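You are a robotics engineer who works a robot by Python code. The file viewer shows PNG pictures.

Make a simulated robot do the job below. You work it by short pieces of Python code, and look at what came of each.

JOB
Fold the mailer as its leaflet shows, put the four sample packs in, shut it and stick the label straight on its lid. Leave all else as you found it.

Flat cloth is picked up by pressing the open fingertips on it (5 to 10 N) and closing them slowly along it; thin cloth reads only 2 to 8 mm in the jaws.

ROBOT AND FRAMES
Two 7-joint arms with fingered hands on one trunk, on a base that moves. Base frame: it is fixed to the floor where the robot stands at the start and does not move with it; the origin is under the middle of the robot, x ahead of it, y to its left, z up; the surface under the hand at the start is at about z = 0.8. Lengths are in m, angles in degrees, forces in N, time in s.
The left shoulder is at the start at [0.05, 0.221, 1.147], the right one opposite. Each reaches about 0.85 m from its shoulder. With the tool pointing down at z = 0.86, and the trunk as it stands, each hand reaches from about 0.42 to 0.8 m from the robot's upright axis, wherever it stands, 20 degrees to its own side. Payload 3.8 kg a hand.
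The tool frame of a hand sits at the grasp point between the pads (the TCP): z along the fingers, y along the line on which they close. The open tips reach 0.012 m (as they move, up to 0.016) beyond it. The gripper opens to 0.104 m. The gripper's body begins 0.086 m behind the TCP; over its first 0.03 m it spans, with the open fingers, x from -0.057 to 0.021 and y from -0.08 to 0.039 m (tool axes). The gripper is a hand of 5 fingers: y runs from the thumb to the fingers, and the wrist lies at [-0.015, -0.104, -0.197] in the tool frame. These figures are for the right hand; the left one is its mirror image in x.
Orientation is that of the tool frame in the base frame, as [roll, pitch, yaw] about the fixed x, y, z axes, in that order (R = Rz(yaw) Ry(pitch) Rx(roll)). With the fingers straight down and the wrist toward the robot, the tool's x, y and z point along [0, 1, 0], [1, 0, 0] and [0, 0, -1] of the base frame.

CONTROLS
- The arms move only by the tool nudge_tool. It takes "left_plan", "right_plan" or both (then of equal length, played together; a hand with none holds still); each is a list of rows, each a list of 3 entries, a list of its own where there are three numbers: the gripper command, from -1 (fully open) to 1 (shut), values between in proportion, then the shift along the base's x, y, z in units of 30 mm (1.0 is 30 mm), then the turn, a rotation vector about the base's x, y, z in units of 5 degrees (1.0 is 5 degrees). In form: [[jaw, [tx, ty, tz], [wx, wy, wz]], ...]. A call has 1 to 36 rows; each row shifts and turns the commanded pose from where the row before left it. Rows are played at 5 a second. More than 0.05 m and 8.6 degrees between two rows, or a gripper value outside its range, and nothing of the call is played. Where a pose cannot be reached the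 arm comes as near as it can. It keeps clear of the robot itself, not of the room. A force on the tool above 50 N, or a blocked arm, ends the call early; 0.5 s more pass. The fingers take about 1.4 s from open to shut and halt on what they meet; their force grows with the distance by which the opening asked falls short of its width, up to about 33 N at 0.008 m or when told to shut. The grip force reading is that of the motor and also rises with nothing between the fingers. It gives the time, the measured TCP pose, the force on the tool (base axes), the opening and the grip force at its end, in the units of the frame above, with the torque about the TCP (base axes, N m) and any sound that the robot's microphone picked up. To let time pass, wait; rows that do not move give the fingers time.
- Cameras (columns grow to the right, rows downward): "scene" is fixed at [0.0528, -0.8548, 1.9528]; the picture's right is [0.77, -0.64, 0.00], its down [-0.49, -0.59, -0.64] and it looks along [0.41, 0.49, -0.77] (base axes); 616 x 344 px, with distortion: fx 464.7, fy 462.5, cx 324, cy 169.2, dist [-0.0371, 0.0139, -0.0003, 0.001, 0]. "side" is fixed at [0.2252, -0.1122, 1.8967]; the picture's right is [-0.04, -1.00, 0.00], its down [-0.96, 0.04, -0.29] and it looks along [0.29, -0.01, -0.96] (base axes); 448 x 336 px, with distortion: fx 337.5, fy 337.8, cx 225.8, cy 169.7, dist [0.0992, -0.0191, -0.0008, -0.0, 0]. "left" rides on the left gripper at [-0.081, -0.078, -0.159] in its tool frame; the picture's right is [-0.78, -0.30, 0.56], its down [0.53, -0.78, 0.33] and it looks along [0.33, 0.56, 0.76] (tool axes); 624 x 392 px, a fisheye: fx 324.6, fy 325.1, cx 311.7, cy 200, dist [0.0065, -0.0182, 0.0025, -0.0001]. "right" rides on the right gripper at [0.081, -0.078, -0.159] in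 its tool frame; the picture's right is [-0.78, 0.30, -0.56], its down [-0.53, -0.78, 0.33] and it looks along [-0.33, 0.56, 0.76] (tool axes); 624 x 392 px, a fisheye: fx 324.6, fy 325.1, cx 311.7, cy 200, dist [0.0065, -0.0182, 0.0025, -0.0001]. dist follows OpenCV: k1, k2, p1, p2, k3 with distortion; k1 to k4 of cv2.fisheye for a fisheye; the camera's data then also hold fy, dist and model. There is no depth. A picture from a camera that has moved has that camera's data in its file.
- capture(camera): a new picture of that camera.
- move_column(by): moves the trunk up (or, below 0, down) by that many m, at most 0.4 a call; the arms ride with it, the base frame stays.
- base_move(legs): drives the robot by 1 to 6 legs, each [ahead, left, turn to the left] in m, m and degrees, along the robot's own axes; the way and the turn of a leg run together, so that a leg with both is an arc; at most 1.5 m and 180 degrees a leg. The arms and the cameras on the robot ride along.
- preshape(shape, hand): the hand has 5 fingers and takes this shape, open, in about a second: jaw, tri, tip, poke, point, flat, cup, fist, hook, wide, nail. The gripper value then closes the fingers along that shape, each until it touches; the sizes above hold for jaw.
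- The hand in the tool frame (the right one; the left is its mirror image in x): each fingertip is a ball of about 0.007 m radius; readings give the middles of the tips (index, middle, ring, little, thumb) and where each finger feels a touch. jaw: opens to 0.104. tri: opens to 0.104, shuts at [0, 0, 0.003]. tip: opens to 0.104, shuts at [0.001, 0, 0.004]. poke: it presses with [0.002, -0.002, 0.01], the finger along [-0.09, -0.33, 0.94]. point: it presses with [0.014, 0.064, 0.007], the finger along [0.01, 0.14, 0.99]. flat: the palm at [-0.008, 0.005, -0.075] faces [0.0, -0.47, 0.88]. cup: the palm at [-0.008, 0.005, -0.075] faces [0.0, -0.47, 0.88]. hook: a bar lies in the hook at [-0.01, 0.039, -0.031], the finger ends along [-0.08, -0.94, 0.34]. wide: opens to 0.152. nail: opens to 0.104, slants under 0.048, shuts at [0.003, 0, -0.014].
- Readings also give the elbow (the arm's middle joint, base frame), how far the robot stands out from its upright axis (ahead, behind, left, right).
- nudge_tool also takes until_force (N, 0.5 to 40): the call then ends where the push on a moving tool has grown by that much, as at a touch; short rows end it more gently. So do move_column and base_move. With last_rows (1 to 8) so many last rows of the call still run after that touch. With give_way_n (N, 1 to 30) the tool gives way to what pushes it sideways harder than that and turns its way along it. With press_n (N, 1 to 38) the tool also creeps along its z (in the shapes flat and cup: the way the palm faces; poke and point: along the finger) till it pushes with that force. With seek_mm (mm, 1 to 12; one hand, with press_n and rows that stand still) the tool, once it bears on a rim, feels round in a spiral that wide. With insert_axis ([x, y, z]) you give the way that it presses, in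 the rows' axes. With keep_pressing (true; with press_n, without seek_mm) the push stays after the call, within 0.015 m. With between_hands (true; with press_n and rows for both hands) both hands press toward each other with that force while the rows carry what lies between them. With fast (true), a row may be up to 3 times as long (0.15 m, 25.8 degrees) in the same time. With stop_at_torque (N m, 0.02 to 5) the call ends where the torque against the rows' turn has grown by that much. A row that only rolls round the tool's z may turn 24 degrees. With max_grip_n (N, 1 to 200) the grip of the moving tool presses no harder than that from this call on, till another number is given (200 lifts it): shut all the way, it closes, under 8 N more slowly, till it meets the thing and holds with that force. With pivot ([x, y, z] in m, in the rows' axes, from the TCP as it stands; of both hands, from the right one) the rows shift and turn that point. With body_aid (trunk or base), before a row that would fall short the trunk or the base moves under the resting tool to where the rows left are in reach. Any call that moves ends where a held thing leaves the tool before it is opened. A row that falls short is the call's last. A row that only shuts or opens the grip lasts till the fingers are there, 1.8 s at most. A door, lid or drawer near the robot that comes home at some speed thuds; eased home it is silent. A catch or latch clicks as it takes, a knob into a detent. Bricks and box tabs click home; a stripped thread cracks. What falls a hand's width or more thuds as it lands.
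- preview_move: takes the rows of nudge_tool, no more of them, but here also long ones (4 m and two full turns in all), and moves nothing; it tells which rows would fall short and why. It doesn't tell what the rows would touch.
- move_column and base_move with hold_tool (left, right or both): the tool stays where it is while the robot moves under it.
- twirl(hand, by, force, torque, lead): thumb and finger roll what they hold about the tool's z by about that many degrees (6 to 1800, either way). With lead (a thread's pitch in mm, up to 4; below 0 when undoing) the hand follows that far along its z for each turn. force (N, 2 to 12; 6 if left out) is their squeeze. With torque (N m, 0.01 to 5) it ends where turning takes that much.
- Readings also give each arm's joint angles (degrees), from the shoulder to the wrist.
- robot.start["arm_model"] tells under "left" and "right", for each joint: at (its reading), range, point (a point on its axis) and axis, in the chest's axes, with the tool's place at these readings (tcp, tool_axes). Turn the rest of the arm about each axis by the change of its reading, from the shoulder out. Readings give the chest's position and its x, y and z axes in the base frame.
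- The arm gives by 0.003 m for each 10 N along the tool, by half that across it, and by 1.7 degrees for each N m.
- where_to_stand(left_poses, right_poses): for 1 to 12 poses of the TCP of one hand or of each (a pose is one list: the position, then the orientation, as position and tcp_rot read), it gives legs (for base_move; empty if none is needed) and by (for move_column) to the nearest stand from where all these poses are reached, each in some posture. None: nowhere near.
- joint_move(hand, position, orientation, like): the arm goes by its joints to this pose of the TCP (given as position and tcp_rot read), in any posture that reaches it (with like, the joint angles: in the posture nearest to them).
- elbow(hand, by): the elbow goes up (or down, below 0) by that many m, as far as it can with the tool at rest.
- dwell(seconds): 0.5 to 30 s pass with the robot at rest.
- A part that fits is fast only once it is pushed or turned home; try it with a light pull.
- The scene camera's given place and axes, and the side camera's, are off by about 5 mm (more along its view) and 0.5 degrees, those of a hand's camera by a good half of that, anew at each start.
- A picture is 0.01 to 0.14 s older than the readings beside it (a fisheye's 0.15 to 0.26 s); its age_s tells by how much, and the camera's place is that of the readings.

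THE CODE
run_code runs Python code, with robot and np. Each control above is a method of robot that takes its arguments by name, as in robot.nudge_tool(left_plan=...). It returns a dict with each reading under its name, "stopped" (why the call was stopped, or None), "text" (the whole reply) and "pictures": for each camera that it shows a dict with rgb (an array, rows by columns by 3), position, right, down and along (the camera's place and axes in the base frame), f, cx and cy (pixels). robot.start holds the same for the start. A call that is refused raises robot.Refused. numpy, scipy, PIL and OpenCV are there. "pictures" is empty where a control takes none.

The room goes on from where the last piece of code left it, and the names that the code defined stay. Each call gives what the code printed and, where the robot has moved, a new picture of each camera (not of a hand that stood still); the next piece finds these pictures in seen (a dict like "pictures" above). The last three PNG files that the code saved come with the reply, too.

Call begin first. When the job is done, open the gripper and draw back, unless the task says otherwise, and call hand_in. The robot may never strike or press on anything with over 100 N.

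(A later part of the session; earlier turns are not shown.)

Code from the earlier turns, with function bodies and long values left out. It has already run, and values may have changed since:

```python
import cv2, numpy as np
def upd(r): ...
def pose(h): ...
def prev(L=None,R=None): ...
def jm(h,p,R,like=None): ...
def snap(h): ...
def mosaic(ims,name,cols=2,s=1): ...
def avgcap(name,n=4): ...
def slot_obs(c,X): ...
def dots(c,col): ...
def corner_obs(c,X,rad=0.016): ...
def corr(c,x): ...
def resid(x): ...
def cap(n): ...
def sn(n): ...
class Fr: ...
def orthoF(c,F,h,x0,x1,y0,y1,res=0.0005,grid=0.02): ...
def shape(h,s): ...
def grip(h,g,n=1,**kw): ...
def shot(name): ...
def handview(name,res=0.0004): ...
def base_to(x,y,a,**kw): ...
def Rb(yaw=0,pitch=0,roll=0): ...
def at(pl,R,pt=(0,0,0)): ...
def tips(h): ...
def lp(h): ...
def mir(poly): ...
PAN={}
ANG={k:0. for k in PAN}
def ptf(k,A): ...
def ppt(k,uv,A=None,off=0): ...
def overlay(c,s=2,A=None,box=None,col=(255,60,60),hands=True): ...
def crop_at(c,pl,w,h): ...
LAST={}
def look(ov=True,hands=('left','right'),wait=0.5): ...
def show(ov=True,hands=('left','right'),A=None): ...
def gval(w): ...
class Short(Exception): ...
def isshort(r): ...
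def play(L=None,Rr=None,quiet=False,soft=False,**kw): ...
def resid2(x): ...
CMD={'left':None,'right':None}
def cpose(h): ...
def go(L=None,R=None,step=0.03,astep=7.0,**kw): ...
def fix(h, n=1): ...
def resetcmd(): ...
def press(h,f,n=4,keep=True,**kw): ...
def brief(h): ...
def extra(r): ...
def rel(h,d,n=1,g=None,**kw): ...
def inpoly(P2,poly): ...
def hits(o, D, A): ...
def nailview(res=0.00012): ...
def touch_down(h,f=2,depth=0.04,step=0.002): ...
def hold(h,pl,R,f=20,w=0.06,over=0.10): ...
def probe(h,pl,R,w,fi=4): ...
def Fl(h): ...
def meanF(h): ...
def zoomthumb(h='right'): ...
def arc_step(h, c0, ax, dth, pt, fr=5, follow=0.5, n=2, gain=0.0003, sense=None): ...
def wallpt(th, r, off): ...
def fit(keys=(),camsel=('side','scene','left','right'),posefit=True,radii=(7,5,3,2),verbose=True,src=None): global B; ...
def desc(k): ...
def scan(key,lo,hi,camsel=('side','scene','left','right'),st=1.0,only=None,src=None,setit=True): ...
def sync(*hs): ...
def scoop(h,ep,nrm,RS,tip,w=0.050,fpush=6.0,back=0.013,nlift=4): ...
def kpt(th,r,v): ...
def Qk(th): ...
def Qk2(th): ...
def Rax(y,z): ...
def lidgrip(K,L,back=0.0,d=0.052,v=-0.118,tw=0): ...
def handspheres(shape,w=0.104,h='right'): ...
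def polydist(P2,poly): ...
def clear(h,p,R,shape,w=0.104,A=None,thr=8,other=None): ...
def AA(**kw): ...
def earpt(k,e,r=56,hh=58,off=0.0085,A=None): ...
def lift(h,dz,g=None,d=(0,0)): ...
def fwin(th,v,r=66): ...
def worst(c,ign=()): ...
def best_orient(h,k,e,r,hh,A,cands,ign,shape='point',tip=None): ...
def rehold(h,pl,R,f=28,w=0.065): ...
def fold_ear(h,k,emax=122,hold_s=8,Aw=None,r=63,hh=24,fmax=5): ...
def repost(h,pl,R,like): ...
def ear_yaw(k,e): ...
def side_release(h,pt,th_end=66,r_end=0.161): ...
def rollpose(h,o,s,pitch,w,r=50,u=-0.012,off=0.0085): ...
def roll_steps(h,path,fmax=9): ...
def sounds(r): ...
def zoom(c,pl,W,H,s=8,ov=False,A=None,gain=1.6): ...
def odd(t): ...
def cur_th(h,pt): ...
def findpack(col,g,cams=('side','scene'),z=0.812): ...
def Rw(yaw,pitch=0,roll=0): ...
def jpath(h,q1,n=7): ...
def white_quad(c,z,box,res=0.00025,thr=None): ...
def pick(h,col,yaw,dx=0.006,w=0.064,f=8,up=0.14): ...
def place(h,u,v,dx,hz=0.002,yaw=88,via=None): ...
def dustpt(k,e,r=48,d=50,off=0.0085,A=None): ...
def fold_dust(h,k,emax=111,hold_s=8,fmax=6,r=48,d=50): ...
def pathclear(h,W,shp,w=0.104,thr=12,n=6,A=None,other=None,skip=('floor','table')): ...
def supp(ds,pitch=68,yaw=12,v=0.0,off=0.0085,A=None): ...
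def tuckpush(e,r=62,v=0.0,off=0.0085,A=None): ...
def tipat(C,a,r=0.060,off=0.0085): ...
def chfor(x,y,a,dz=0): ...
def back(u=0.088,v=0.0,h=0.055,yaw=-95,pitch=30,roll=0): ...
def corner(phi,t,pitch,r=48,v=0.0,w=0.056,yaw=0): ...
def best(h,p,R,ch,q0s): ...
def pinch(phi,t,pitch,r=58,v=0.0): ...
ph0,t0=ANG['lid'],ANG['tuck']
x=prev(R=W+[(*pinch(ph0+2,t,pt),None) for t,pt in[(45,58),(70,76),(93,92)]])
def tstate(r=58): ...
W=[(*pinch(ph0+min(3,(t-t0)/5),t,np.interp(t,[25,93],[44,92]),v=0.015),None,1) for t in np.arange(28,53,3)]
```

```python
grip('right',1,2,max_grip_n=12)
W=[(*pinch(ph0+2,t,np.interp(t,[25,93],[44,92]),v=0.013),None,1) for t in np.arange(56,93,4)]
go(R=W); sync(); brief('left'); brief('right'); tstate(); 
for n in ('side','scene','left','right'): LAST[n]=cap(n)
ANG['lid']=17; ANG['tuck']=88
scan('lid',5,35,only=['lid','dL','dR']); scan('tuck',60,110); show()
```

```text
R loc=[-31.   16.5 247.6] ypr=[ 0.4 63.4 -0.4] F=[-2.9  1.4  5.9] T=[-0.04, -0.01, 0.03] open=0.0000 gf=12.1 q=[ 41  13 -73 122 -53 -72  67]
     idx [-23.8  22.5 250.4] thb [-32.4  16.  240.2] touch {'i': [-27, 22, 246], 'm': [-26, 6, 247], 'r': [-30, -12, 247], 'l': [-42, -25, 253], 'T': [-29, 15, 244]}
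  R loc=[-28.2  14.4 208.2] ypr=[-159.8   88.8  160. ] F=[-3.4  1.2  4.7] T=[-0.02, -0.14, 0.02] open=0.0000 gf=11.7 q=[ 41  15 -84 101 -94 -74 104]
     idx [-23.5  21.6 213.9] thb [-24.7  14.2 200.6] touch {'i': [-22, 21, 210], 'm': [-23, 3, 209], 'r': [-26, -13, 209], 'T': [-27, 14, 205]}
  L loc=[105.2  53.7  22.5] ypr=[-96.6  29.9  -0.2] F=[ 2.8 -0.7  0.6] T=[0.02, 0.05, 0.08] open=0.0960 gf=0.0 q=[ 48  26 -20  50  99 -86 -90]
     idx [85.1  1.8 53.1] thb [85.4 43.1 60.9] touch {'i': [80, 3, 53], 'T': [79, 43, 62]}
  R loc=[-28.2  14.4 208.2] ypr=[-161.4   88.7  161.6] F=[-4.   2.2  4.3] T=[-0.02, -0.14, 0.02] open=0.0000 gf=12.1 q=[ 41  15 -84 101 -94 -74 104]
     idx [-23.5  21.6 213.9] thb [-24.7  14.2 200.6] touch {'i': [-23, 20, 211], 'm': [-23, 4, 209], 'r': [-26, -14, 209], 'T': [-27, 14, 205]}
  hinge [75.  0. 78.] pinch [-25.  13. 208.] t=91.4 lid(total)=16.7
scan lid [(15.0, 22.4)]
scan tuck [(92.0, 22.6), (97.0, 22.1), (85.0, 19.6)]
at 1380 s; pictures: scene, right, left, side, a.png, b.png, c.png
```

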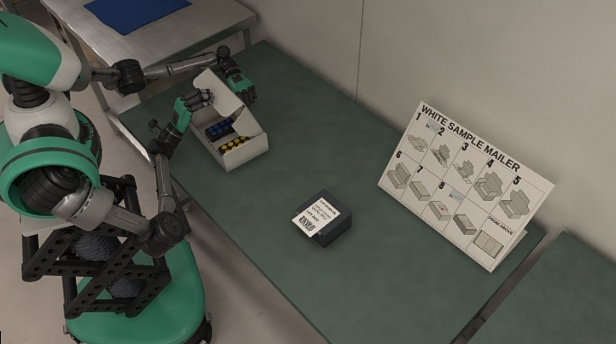

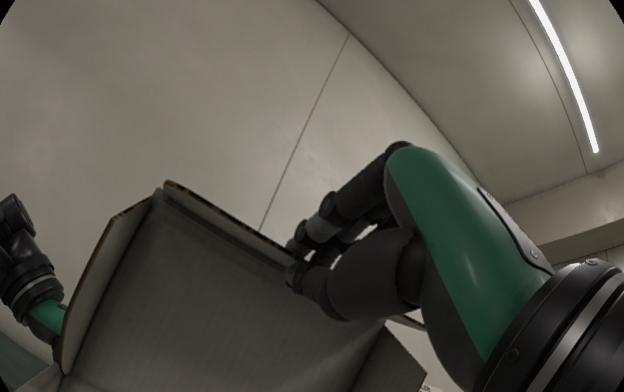

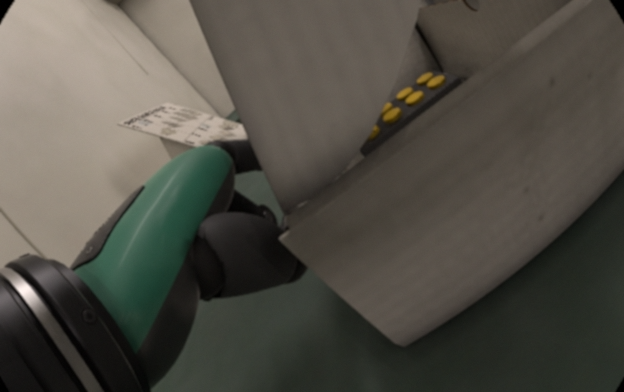

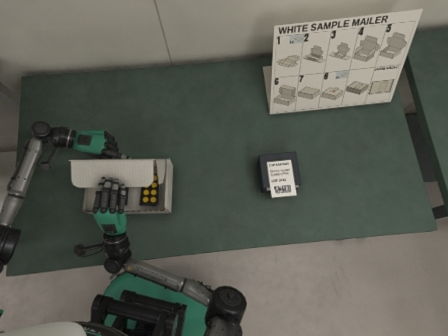

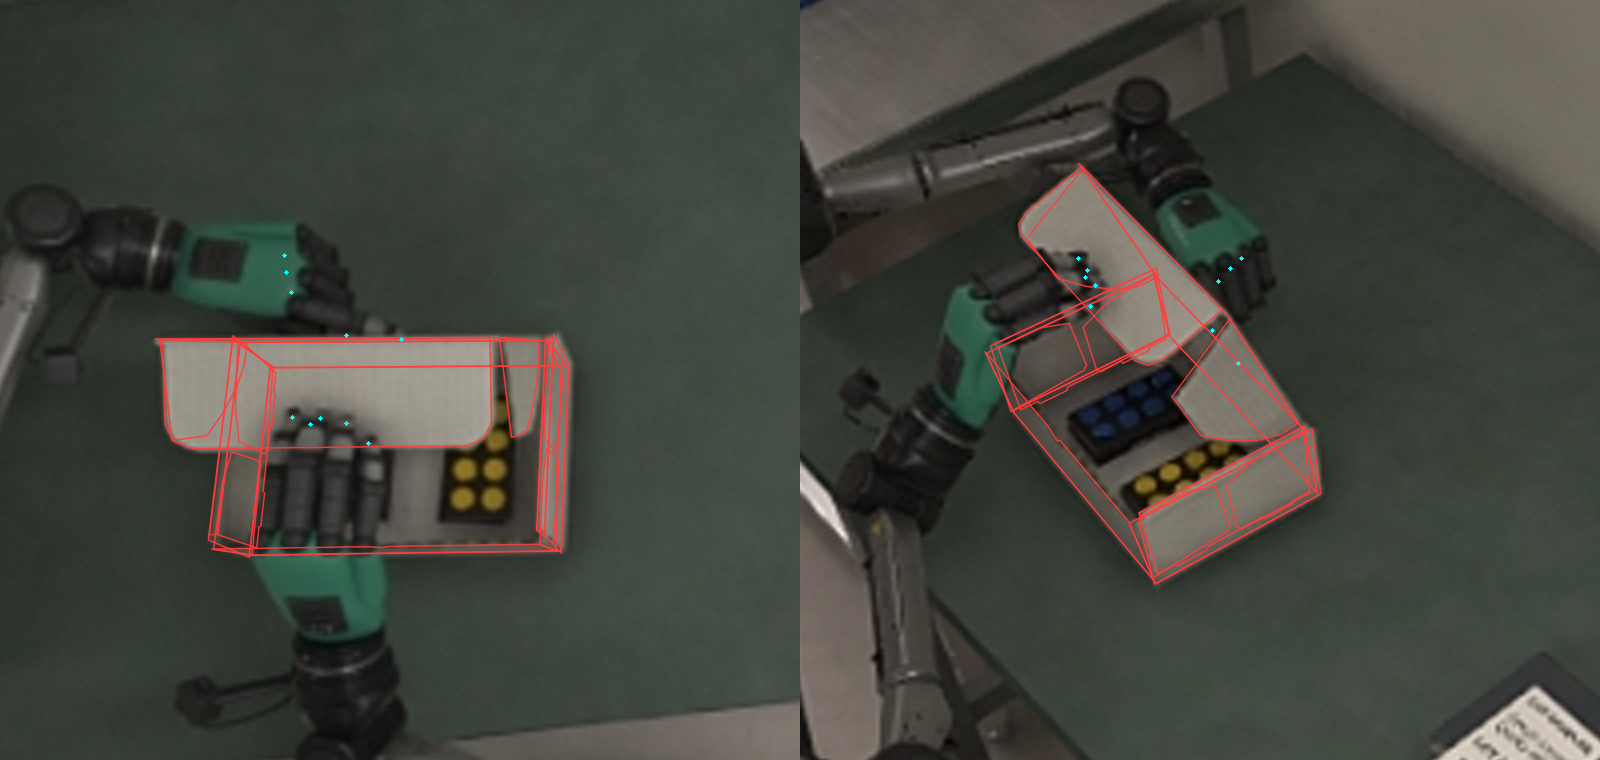

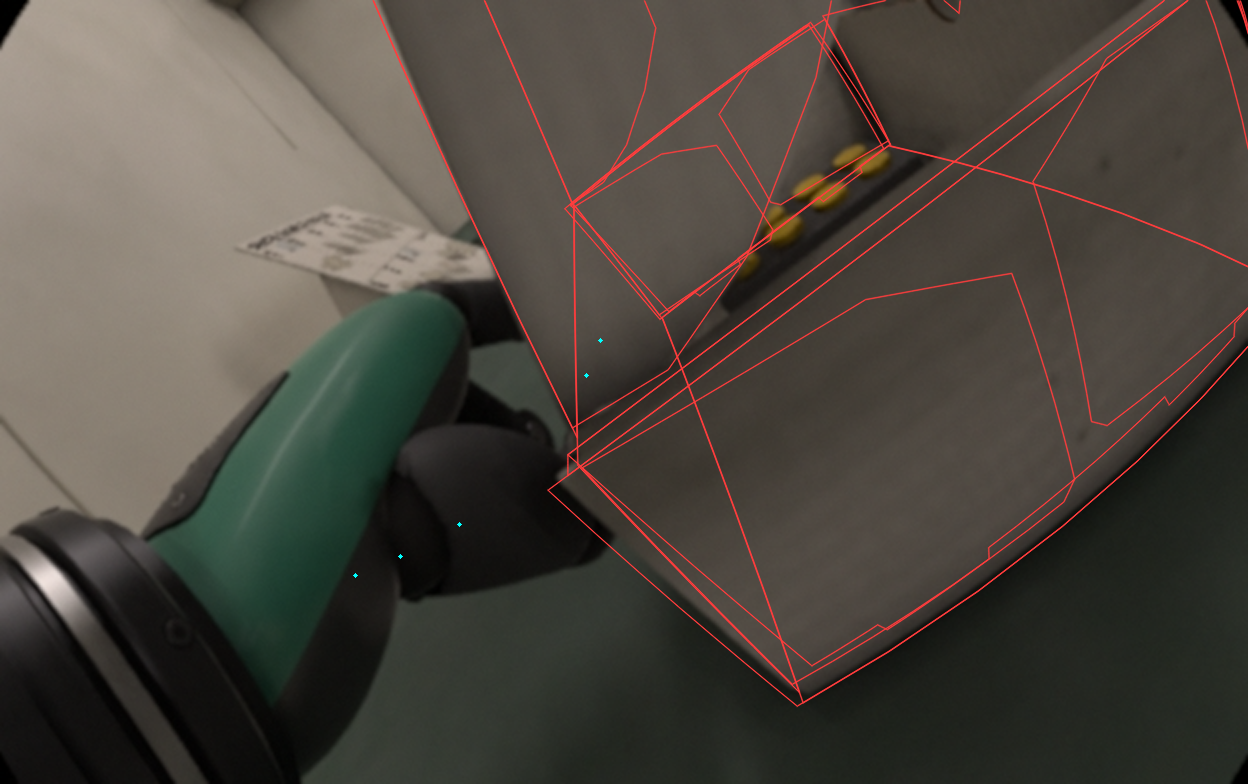

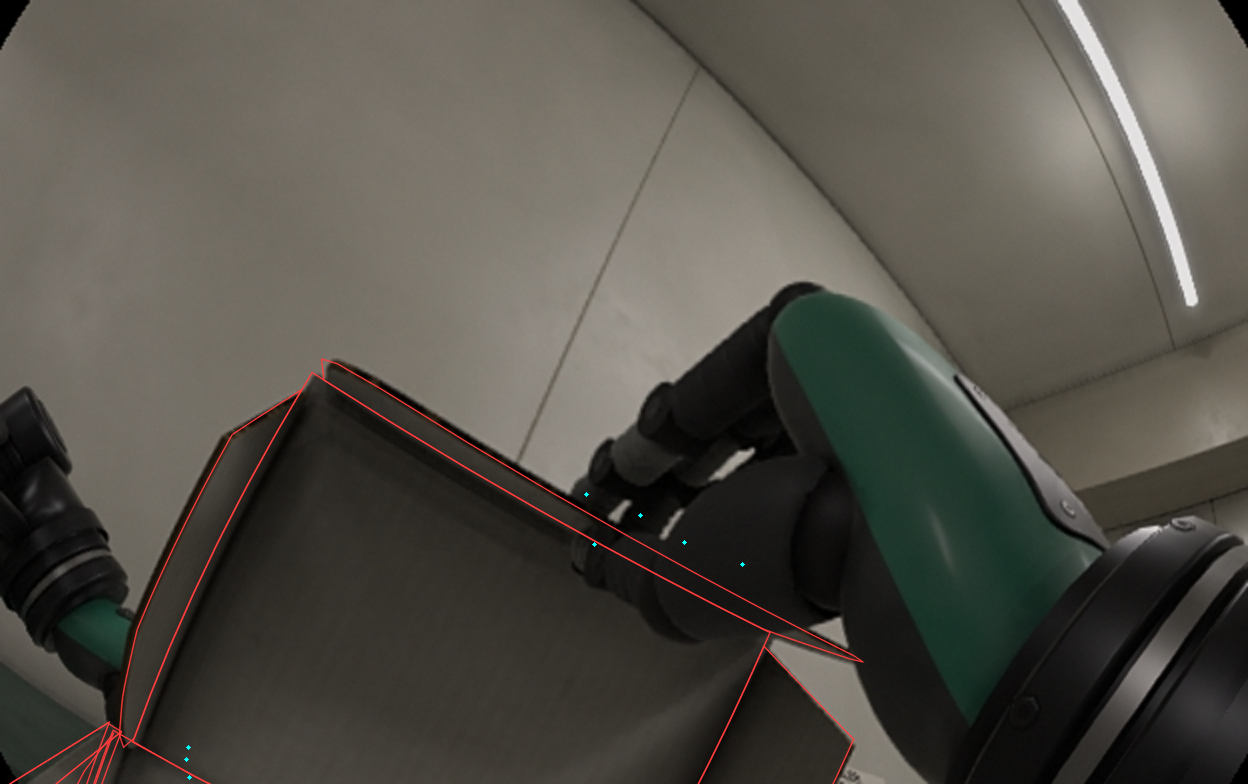

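```python
W=[(*pinch(ph0+1,t,np.interp(t,[25,93],[44,92]),v=0.013),None,1) for t in (86,80,74,69)]
go(R=W); tstate()
grip('right',gval(0.04),2)
Q=Rb(0,70)
go(R=[(*pinch(ph0+1,68,70,r=100,v=0.013),None)],step=0.01)
look(wait=0.6)
ANG['lid']=14; ANG['tuck']=68
scan('lid',5,35,only=['lid','dL','dR']); scan('tuck',50,95); fit(['lid','tuck','dL','dR','F']); show()
```

```text
R loc=[-26.6  14.3 229.7] ypr=[ 0.1 74.5 -0.4] F=[-0.5 -1.4  1.3] T=[0.0, -0.01, 0.0] open=0.0000 gf=12.1 q=[ 39  16 -78 115 -72 -68  82]
     idx [-20.9  19.4 233.4] thb [-25.6  12.8 220.8] touch {'i': [-20, 19, 229], 'm': [-21, 3, 230], 'r': [-25, -14, 229], 'T': [-26, 13, 226]}
  hinge [75.  0. 78.] pinch [-24.  12. 227.] t=74.4 lid(total)=15.3
  R loc=[-26.3  14.8 229.2] ypr=[ 0.  74.7 -0.4] F=[-0.6 -0.3 -0.7] T=[0.0, -0.01, 0.01] open=0.0399 gf=0.1 q=[ 39  16 -78 115 -72 -68  82]
     idx [-15.6  20.5 254.3] thb [-30.8  14.6 200.9] touch {}
  R loc=[-68.7  17.6 233.9] ypr=[-0.4 69.7  0.3] F=[-0.1 -0.4  0.1] T=[-0.02, 0.01, -0.01] open=0.0399 gf=0.1 q=[ 36  17 -79 124 -68 -72  74]
     idx [-55.8  23.2 257.9] thb [-75.7  17.4 206.1] touch {}
scan lid [(12.0, 21.9), (30.0, 13.4)]
scan tuck [(61.0, 23.1), (78.0, 17.1)]
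fit n=105 med=0.29 [505.75 185.87  -2.97] {'lid': '14.6±0.6', 'tuck': '61.6±2.6', 'dL': '94.4±4.4', 'dR': '93.7±2.1', 'F': '81.7±0.9'}
at 1386 s; pictures: scene, right, left, side, a.png, b.png, c.png
```

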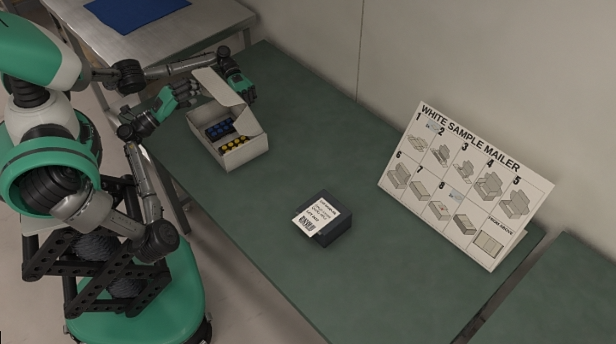

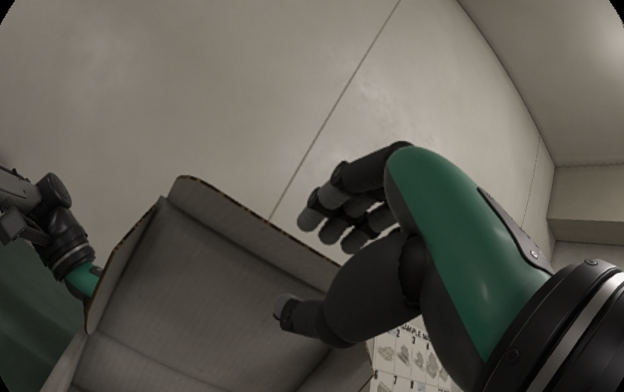

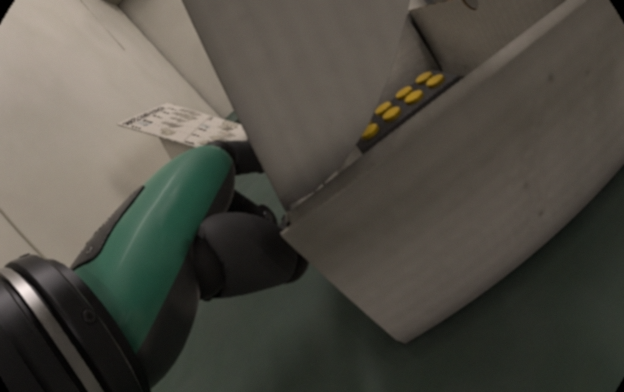

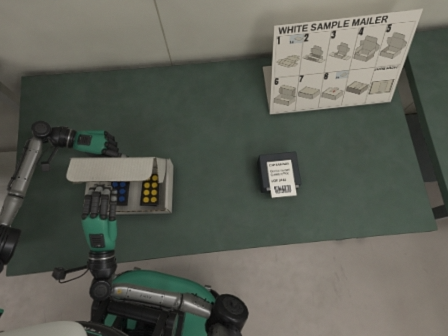

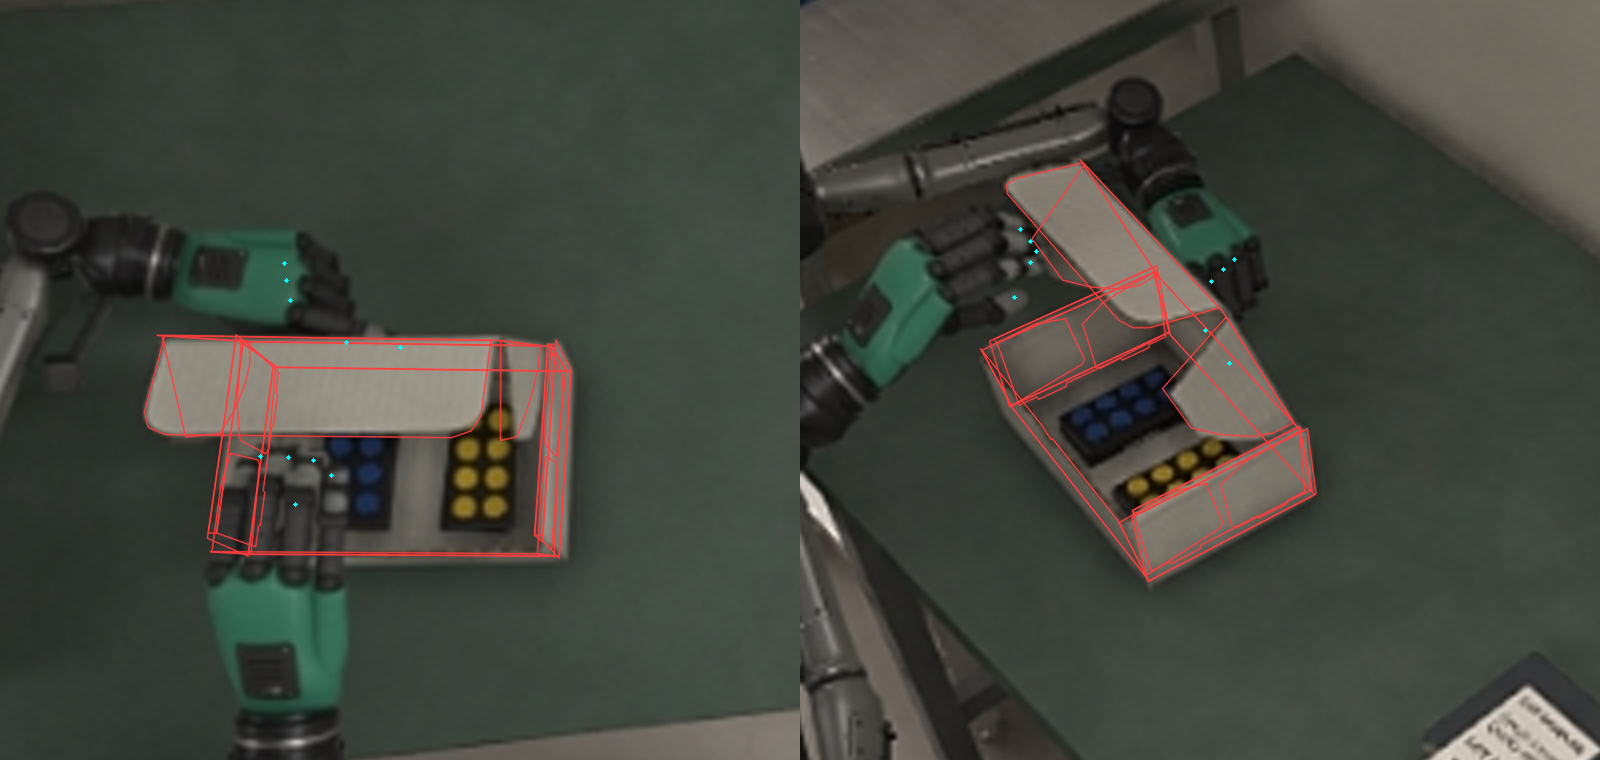

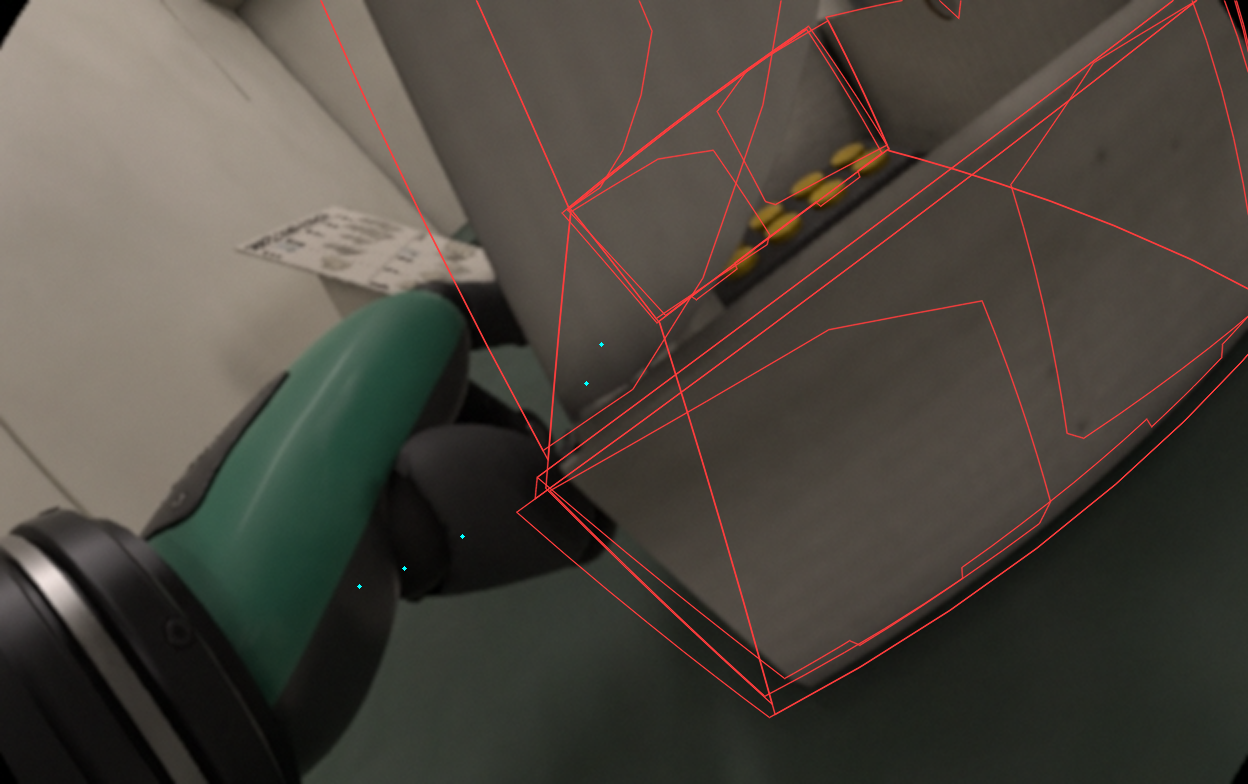

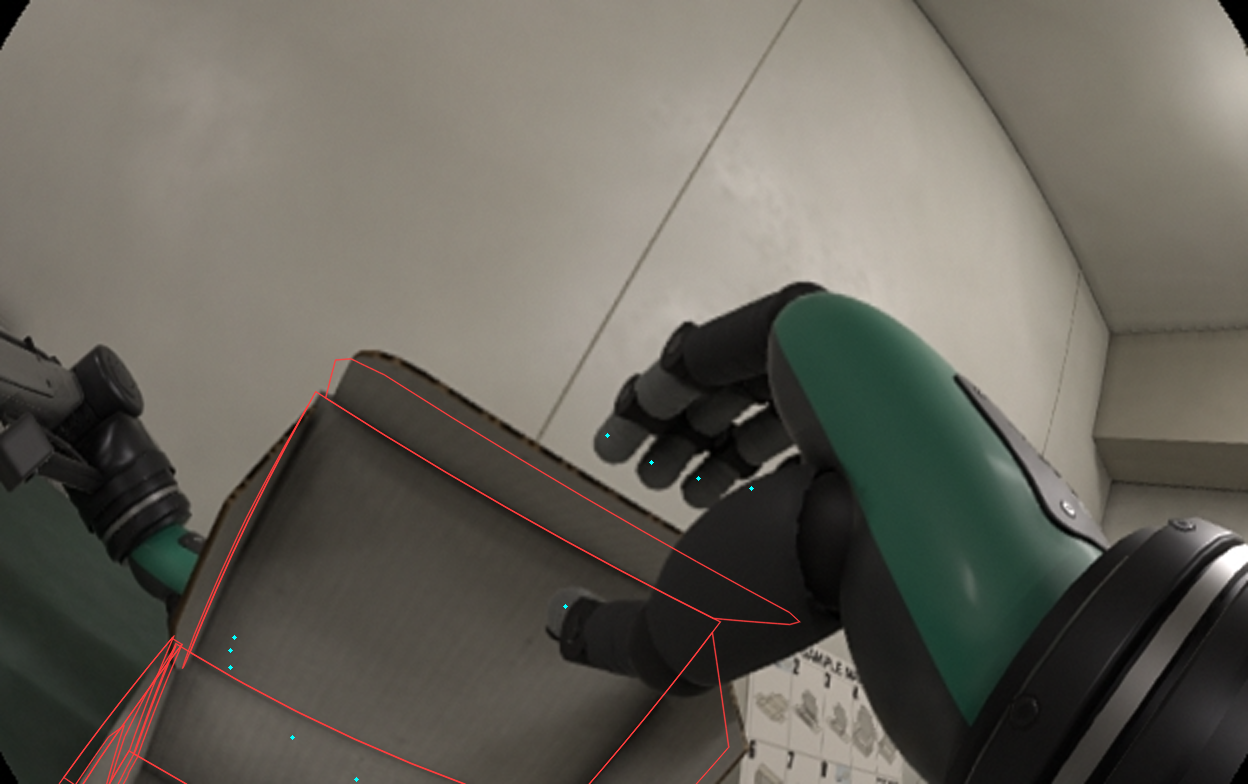

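```python
B=Fr(0.500,0.186,-1.6,0.8); ANG.update(F=84,dL=87,dR=88,lid=12.5,tuck=60,K=92.7)
WG=0.05
def thumbpose(phi,t,pitch,r,v=0.0,off=0.0085,w=None):
    w=WG if w is None else w
    A=AA(lid=phi,tuck=t); Q=Rb(0,pitch)
    return at(ppt('tuck',[310+r,v*1000],A,-off),Q,[0.001,-0.007-w/2,0.003]),Q
PATH=[(12.5,60),(20,67),(28,73),(36,80),(44,89),(52,98),(57,103),(62,104),(66,103),(69,101)]
def rr(phi,t,pitch): return 53-7*np.radians(phi+t-72.5-(pitch-28))
for ph,t in PATH:
    pt=28
    p,Q=thumbpose(ph,t,pt,rr(ph,t,pt)); A=AA(lid=ph,tuck=t)
    print(ph,t,'r %.0f'%rr(ph,t,pt),'tip',np.round(ppt('tuck',[383,0],A)*1000)[[0,2]],'thumb',np.round(B.l(p+Q.apply([0,-0.032,0.003]))*1000)[[0,2]],clear('right',p,Q,'jaw',WG,A=A,thr=9))
print('F top',np.round(ppt('F',[-156,0],ANG)*1000), PAN['F'][3][:6])
CMD['right']=None; p,Q=pose('right')
W=[(B.w([-0.07,0.012,0.30]),Rb(0,58),gval(WG)),(B.w([-0.04,0.005,0.325]),Rb(0,42),None),(*thumbpose(12.5,60,28,53,off=0.035),None)]
print(pathclear('right',W,'jaw',WG,thr=25))
x=prev(R=W+[(*thumbpose(ph,t,28,rr(ph,t,28)),None) for ph,t in PATH])
```

```text
12.5 60 r 53 tip [-36. 246.] thumb [-15. 249.] {'Ttip-tuck': 1}
20 67 r 51 tip [-58. 221.] thumb [-36. 229.] {'Ttip-tuck': 1}
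28 73 r 50 tip [-75. 194.] thumb [-54. 207.] {'Ttip-tuck': 1}
36 80 r 48 tip [-85. 164.] thumb [-67. 183.] {'Ttip-tuck': 1}
44 89 r 46 tip [-88. 132.] thumb [-75. 157.] {'itip-lid': 7, 'mtip-lid': 7, 'rtip-lid': 8, 'Ttip-tuck': 1}
52 98 r 44 tip [-84. 103.] thumb [-78. 133.] {'itip-lid': 4, 'mtip-lid': 4, 'rtip-lid': 6, 'Ttip-tuck': 1}
57 103 r 42 tip [-80.  86.] thumb [-79. 118.] {'itip-lid': 3, 'mtip-lid': 3, 'rtip-lid': 5, 'Ttip-tuck': 1}
62 104 r 42 tip [-79.  73.] thumb [-81. 105.] {'itip-lid': 0, 'mtip-lid': 0, 'rtip-lid': 3, 'Ttip-tuck': 1}
66 103 r 41 tip [-79.  62.] thumb [-83.  95.] {'itip-lid': -2, 'mtip-lid': -2, 'rtip-lid': 0, 'Ttip-tuck': 1}
69 101 r 41 tip [-81.  54.] thumb [-85.  87.] {'Ttip-F': 5, 'itip-lid': -4, 'mtip-lid': -4, 'rtip-lid': -2, 'Ttip-tuck': 1}
F top [-87.   0.  78.] [(-78.5, -120.5), (-157, -120.5), (-157, -10), (-147, 0), (-157, 10), (-157, 120.5)]
{'itip-tuck': 24, 'mtip-tuck': 24}
every row is in reach
right fingertips at the last pose, as now bent (base frame): [[0.469, 0.191, 0.914], [0.468, 0.174, 0.915], [0.467, 0.157, 0.918], [0.461, 0.143, 0.93], [0.419, 0.186, 0.889]]
at 1386 s; pictures: scene, side
```

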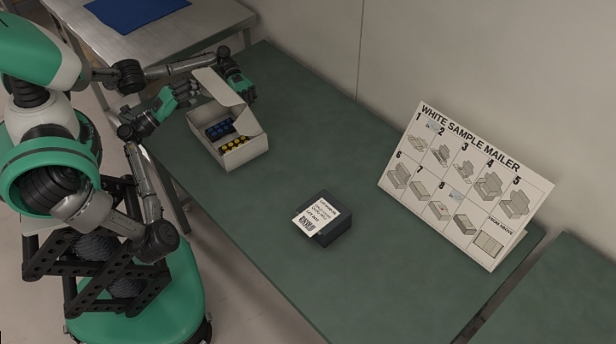

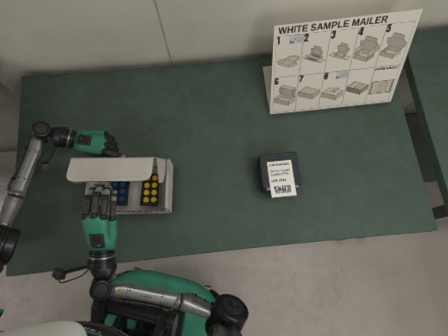

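```python
go(R=W,step=0.02); fix('right'); look()
```

```text
R loc=[ 20.4  -1.6 294.5] ypr=[ 0.5 27.7 -0.3] F=[-0.4  0.3  0.7] T=[0.0, -0.03, -0.01] open=0.0487 gf=0.1 q=[ 60  -1 -51 112  -1 -96  43]
     idx [ 50.5   4.8 306.2] thb [ -8.1  -1.7 275.7] touch {}
  R loc=[ 17.7  -2.3 290.3] ypr=[-0.3 28.3 -0. ] F=[0.3 0.6 0.3] T=[-0.01, -0.02, -0.03] open=0.0487 gf=0.0 q=[ 61   1 -53 112   0 -96  46]
     idx [ 47.8   3.7 302.3] thb [-10.6  -2.  271.2] touch {}
at 1390 s; pictures: scene, right, side, a.png, b.png, c.png
```

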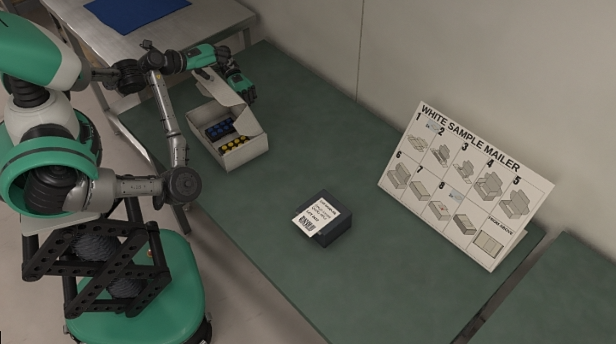

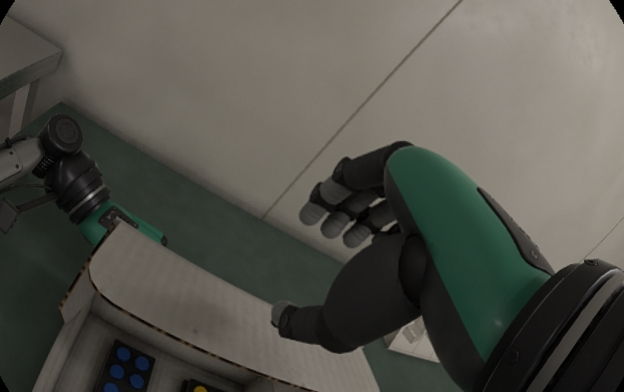

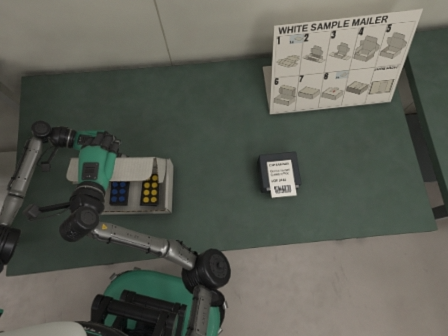

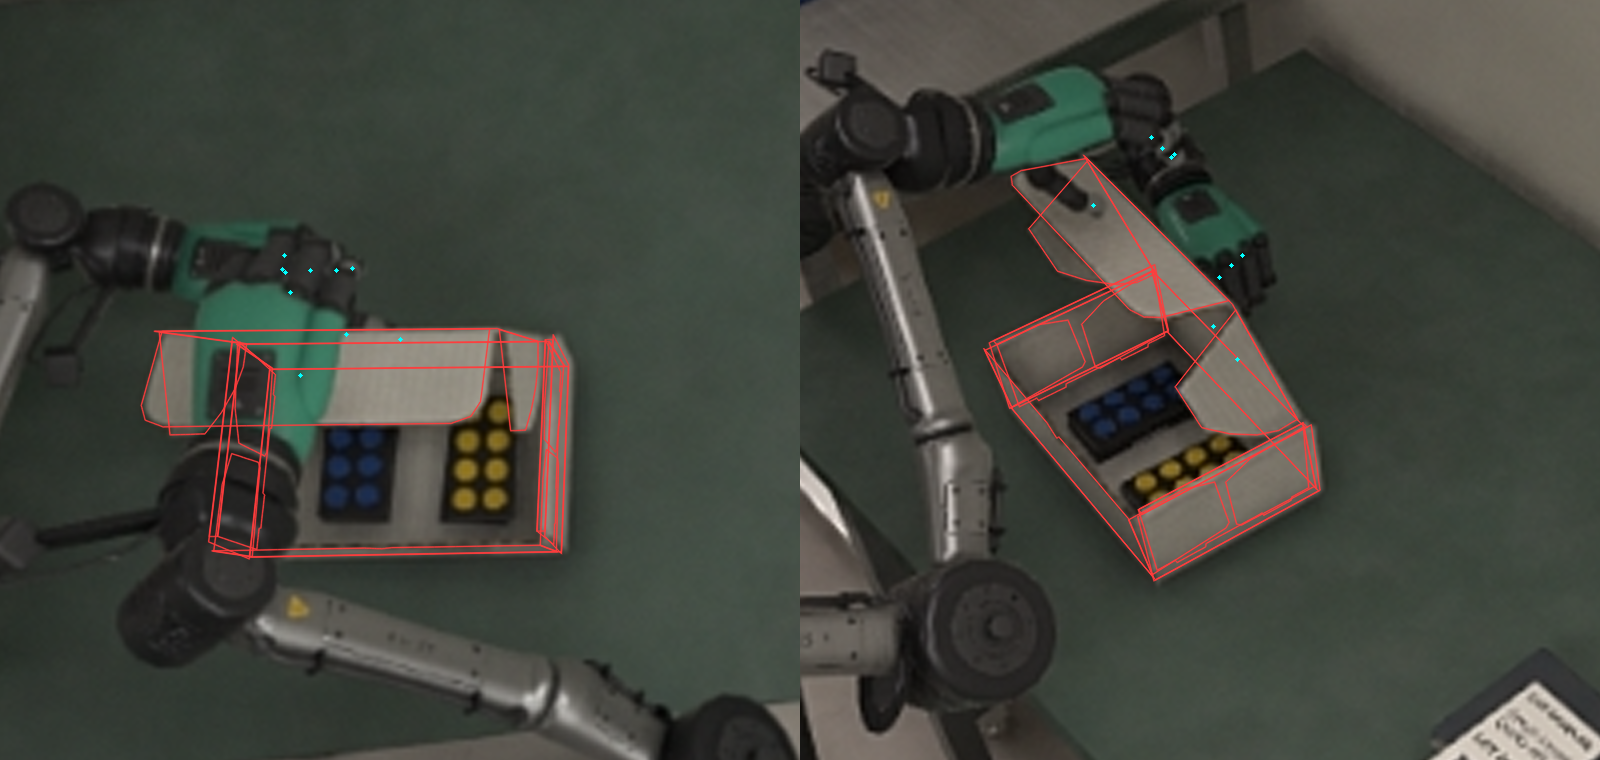

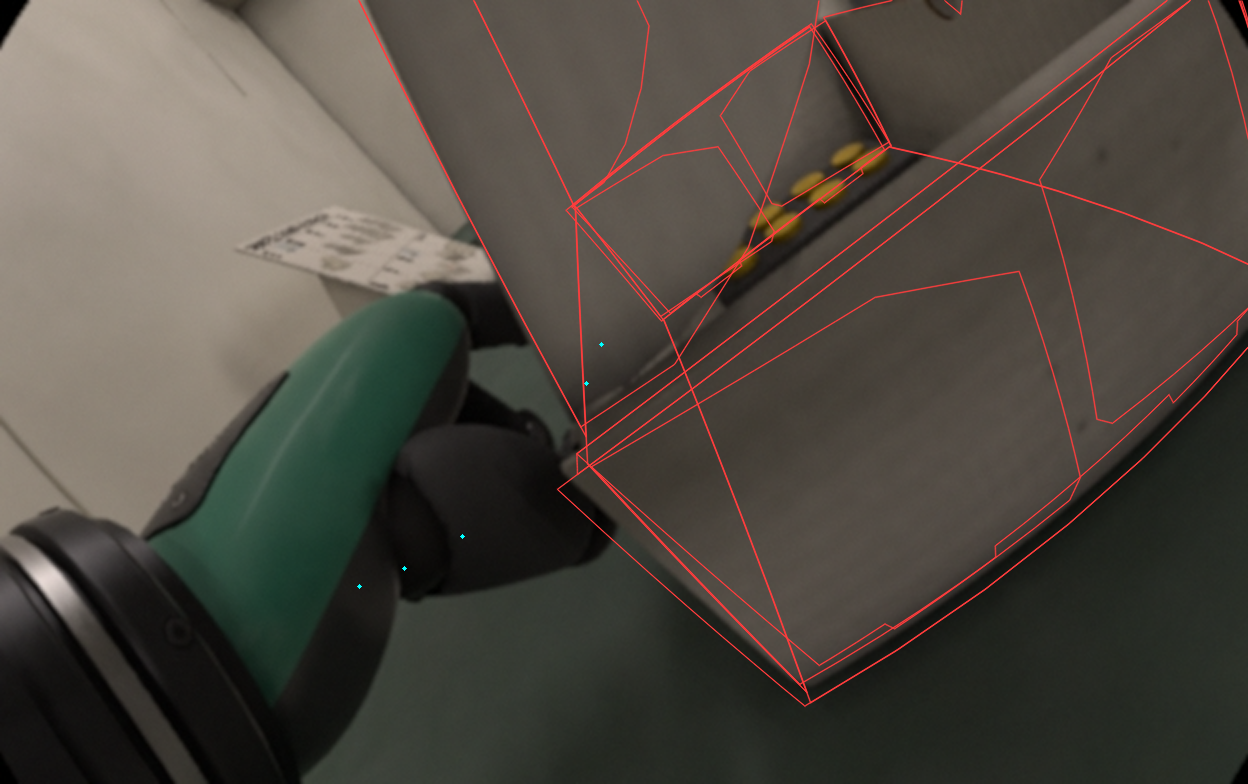

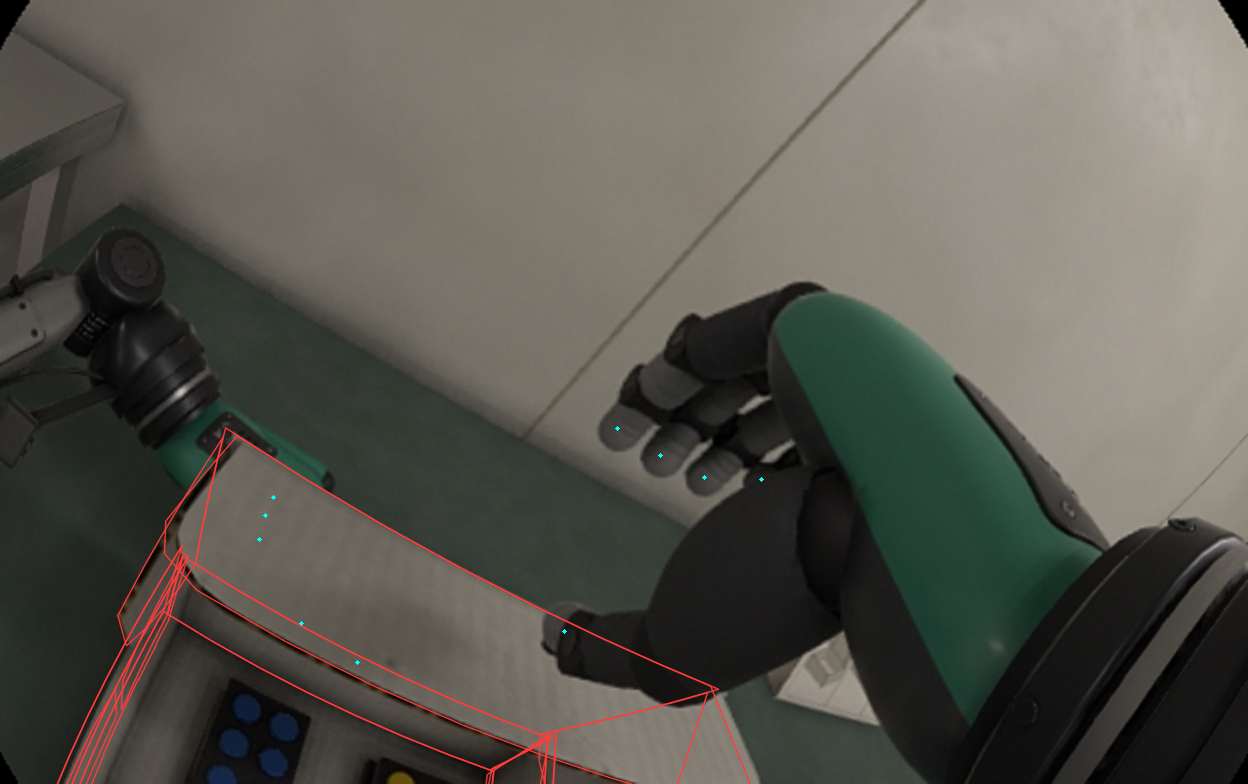

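```python
B=Fr(0.5005,0.184,-1.6,0.8)
def tp_(ph,t=None,pt=28,v=0.003):
    t=np.interp(ph,*np.array(PATH).T) if t is None else t
    return thumbpose(ph,t,pt,rr(ph,t,pt),v=v)
go(R=[(*tp_(12.5),None)],step=0.008,quiet=True)
r=go(R=[(*tp_(ph),None,1) for ph in np.arange(14,25,1.5)]); 
r=go(R=[(*tp_(ph),None,1) for ph in np.arange(26,36.1,2)],until_force=6); 
upd(robot.dwell(seconds=0.5)); brief('left'); brief('right')
for n in ('side','scene','left','right'): LAST[n]=cap(n)
ANG.update(lid=36,tuck=80)
scan('lid',20,50,only=['lid','dL','dR']); scan('tuck',60,100); show()
```

```text
R loc=[-21.2  -0.5 234. ] ypr=[-0.2 28.3 -0. ] F=[ 0.2 -0.4  1.6] T=[0.04, 0.05, 0.02] open=0.0504 gf=0.0 q=[ 52   6 -59 121  -7 -95  50]
     idx [  8.9   5.6 246. ] thb [-48.4   0.  216.3] touch {'T': [-48, 4, 206]}
  R loc=[-41.    1.6 198.2] ypr=[-0.2 28.2 -0. ] F=[-0.7 -0.2  2.7] T=[-0.02, 0.1, -0.01] open=0.0512 gf=0.2 q=[ 49  10 -64 124 -10 -94  54]
     idx [-10.8   7.7 210.2] thb [-69.8   0.6 179.3] touch {'T': [-69, 4, 171]}
  L loc=[106.5  56.1  21.2] ypr=[-96.9  30.   -0.2] F=[ 1.2 -0.7  0.4] T=[0.0, 0.02, 0.02] open=0.0002 gf=0.1 q=[ 48  26 -20  50  99 -86 -91]
     idx [85.3  4.3 53.1] thb [87.  44.8 60.4] touch {}
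  R loc=[-41.4   1.2 198.6] ypr=[-0.2 28.2 -0. ] F=[-2.  -1.2  2.2] T=[-0.05, 0.07, 0.03] open=0.0507 gf=0.0 q=[ 49  10 -64 124 -10 -94  54]
     idx [-11.2   7.3 210.6] thb [-68.7   0.7 180.4] touch {'T': [-68, 4, 171]}
scan lid [(40.0, 10.5), (30.0, 8.0), (22.0, 7.5)]
scan tuck [(71.0, 21.9), (82.0, 21.5)]
at 1396 s; pictures: scene, right, side, a.png, b.png, c.png
```

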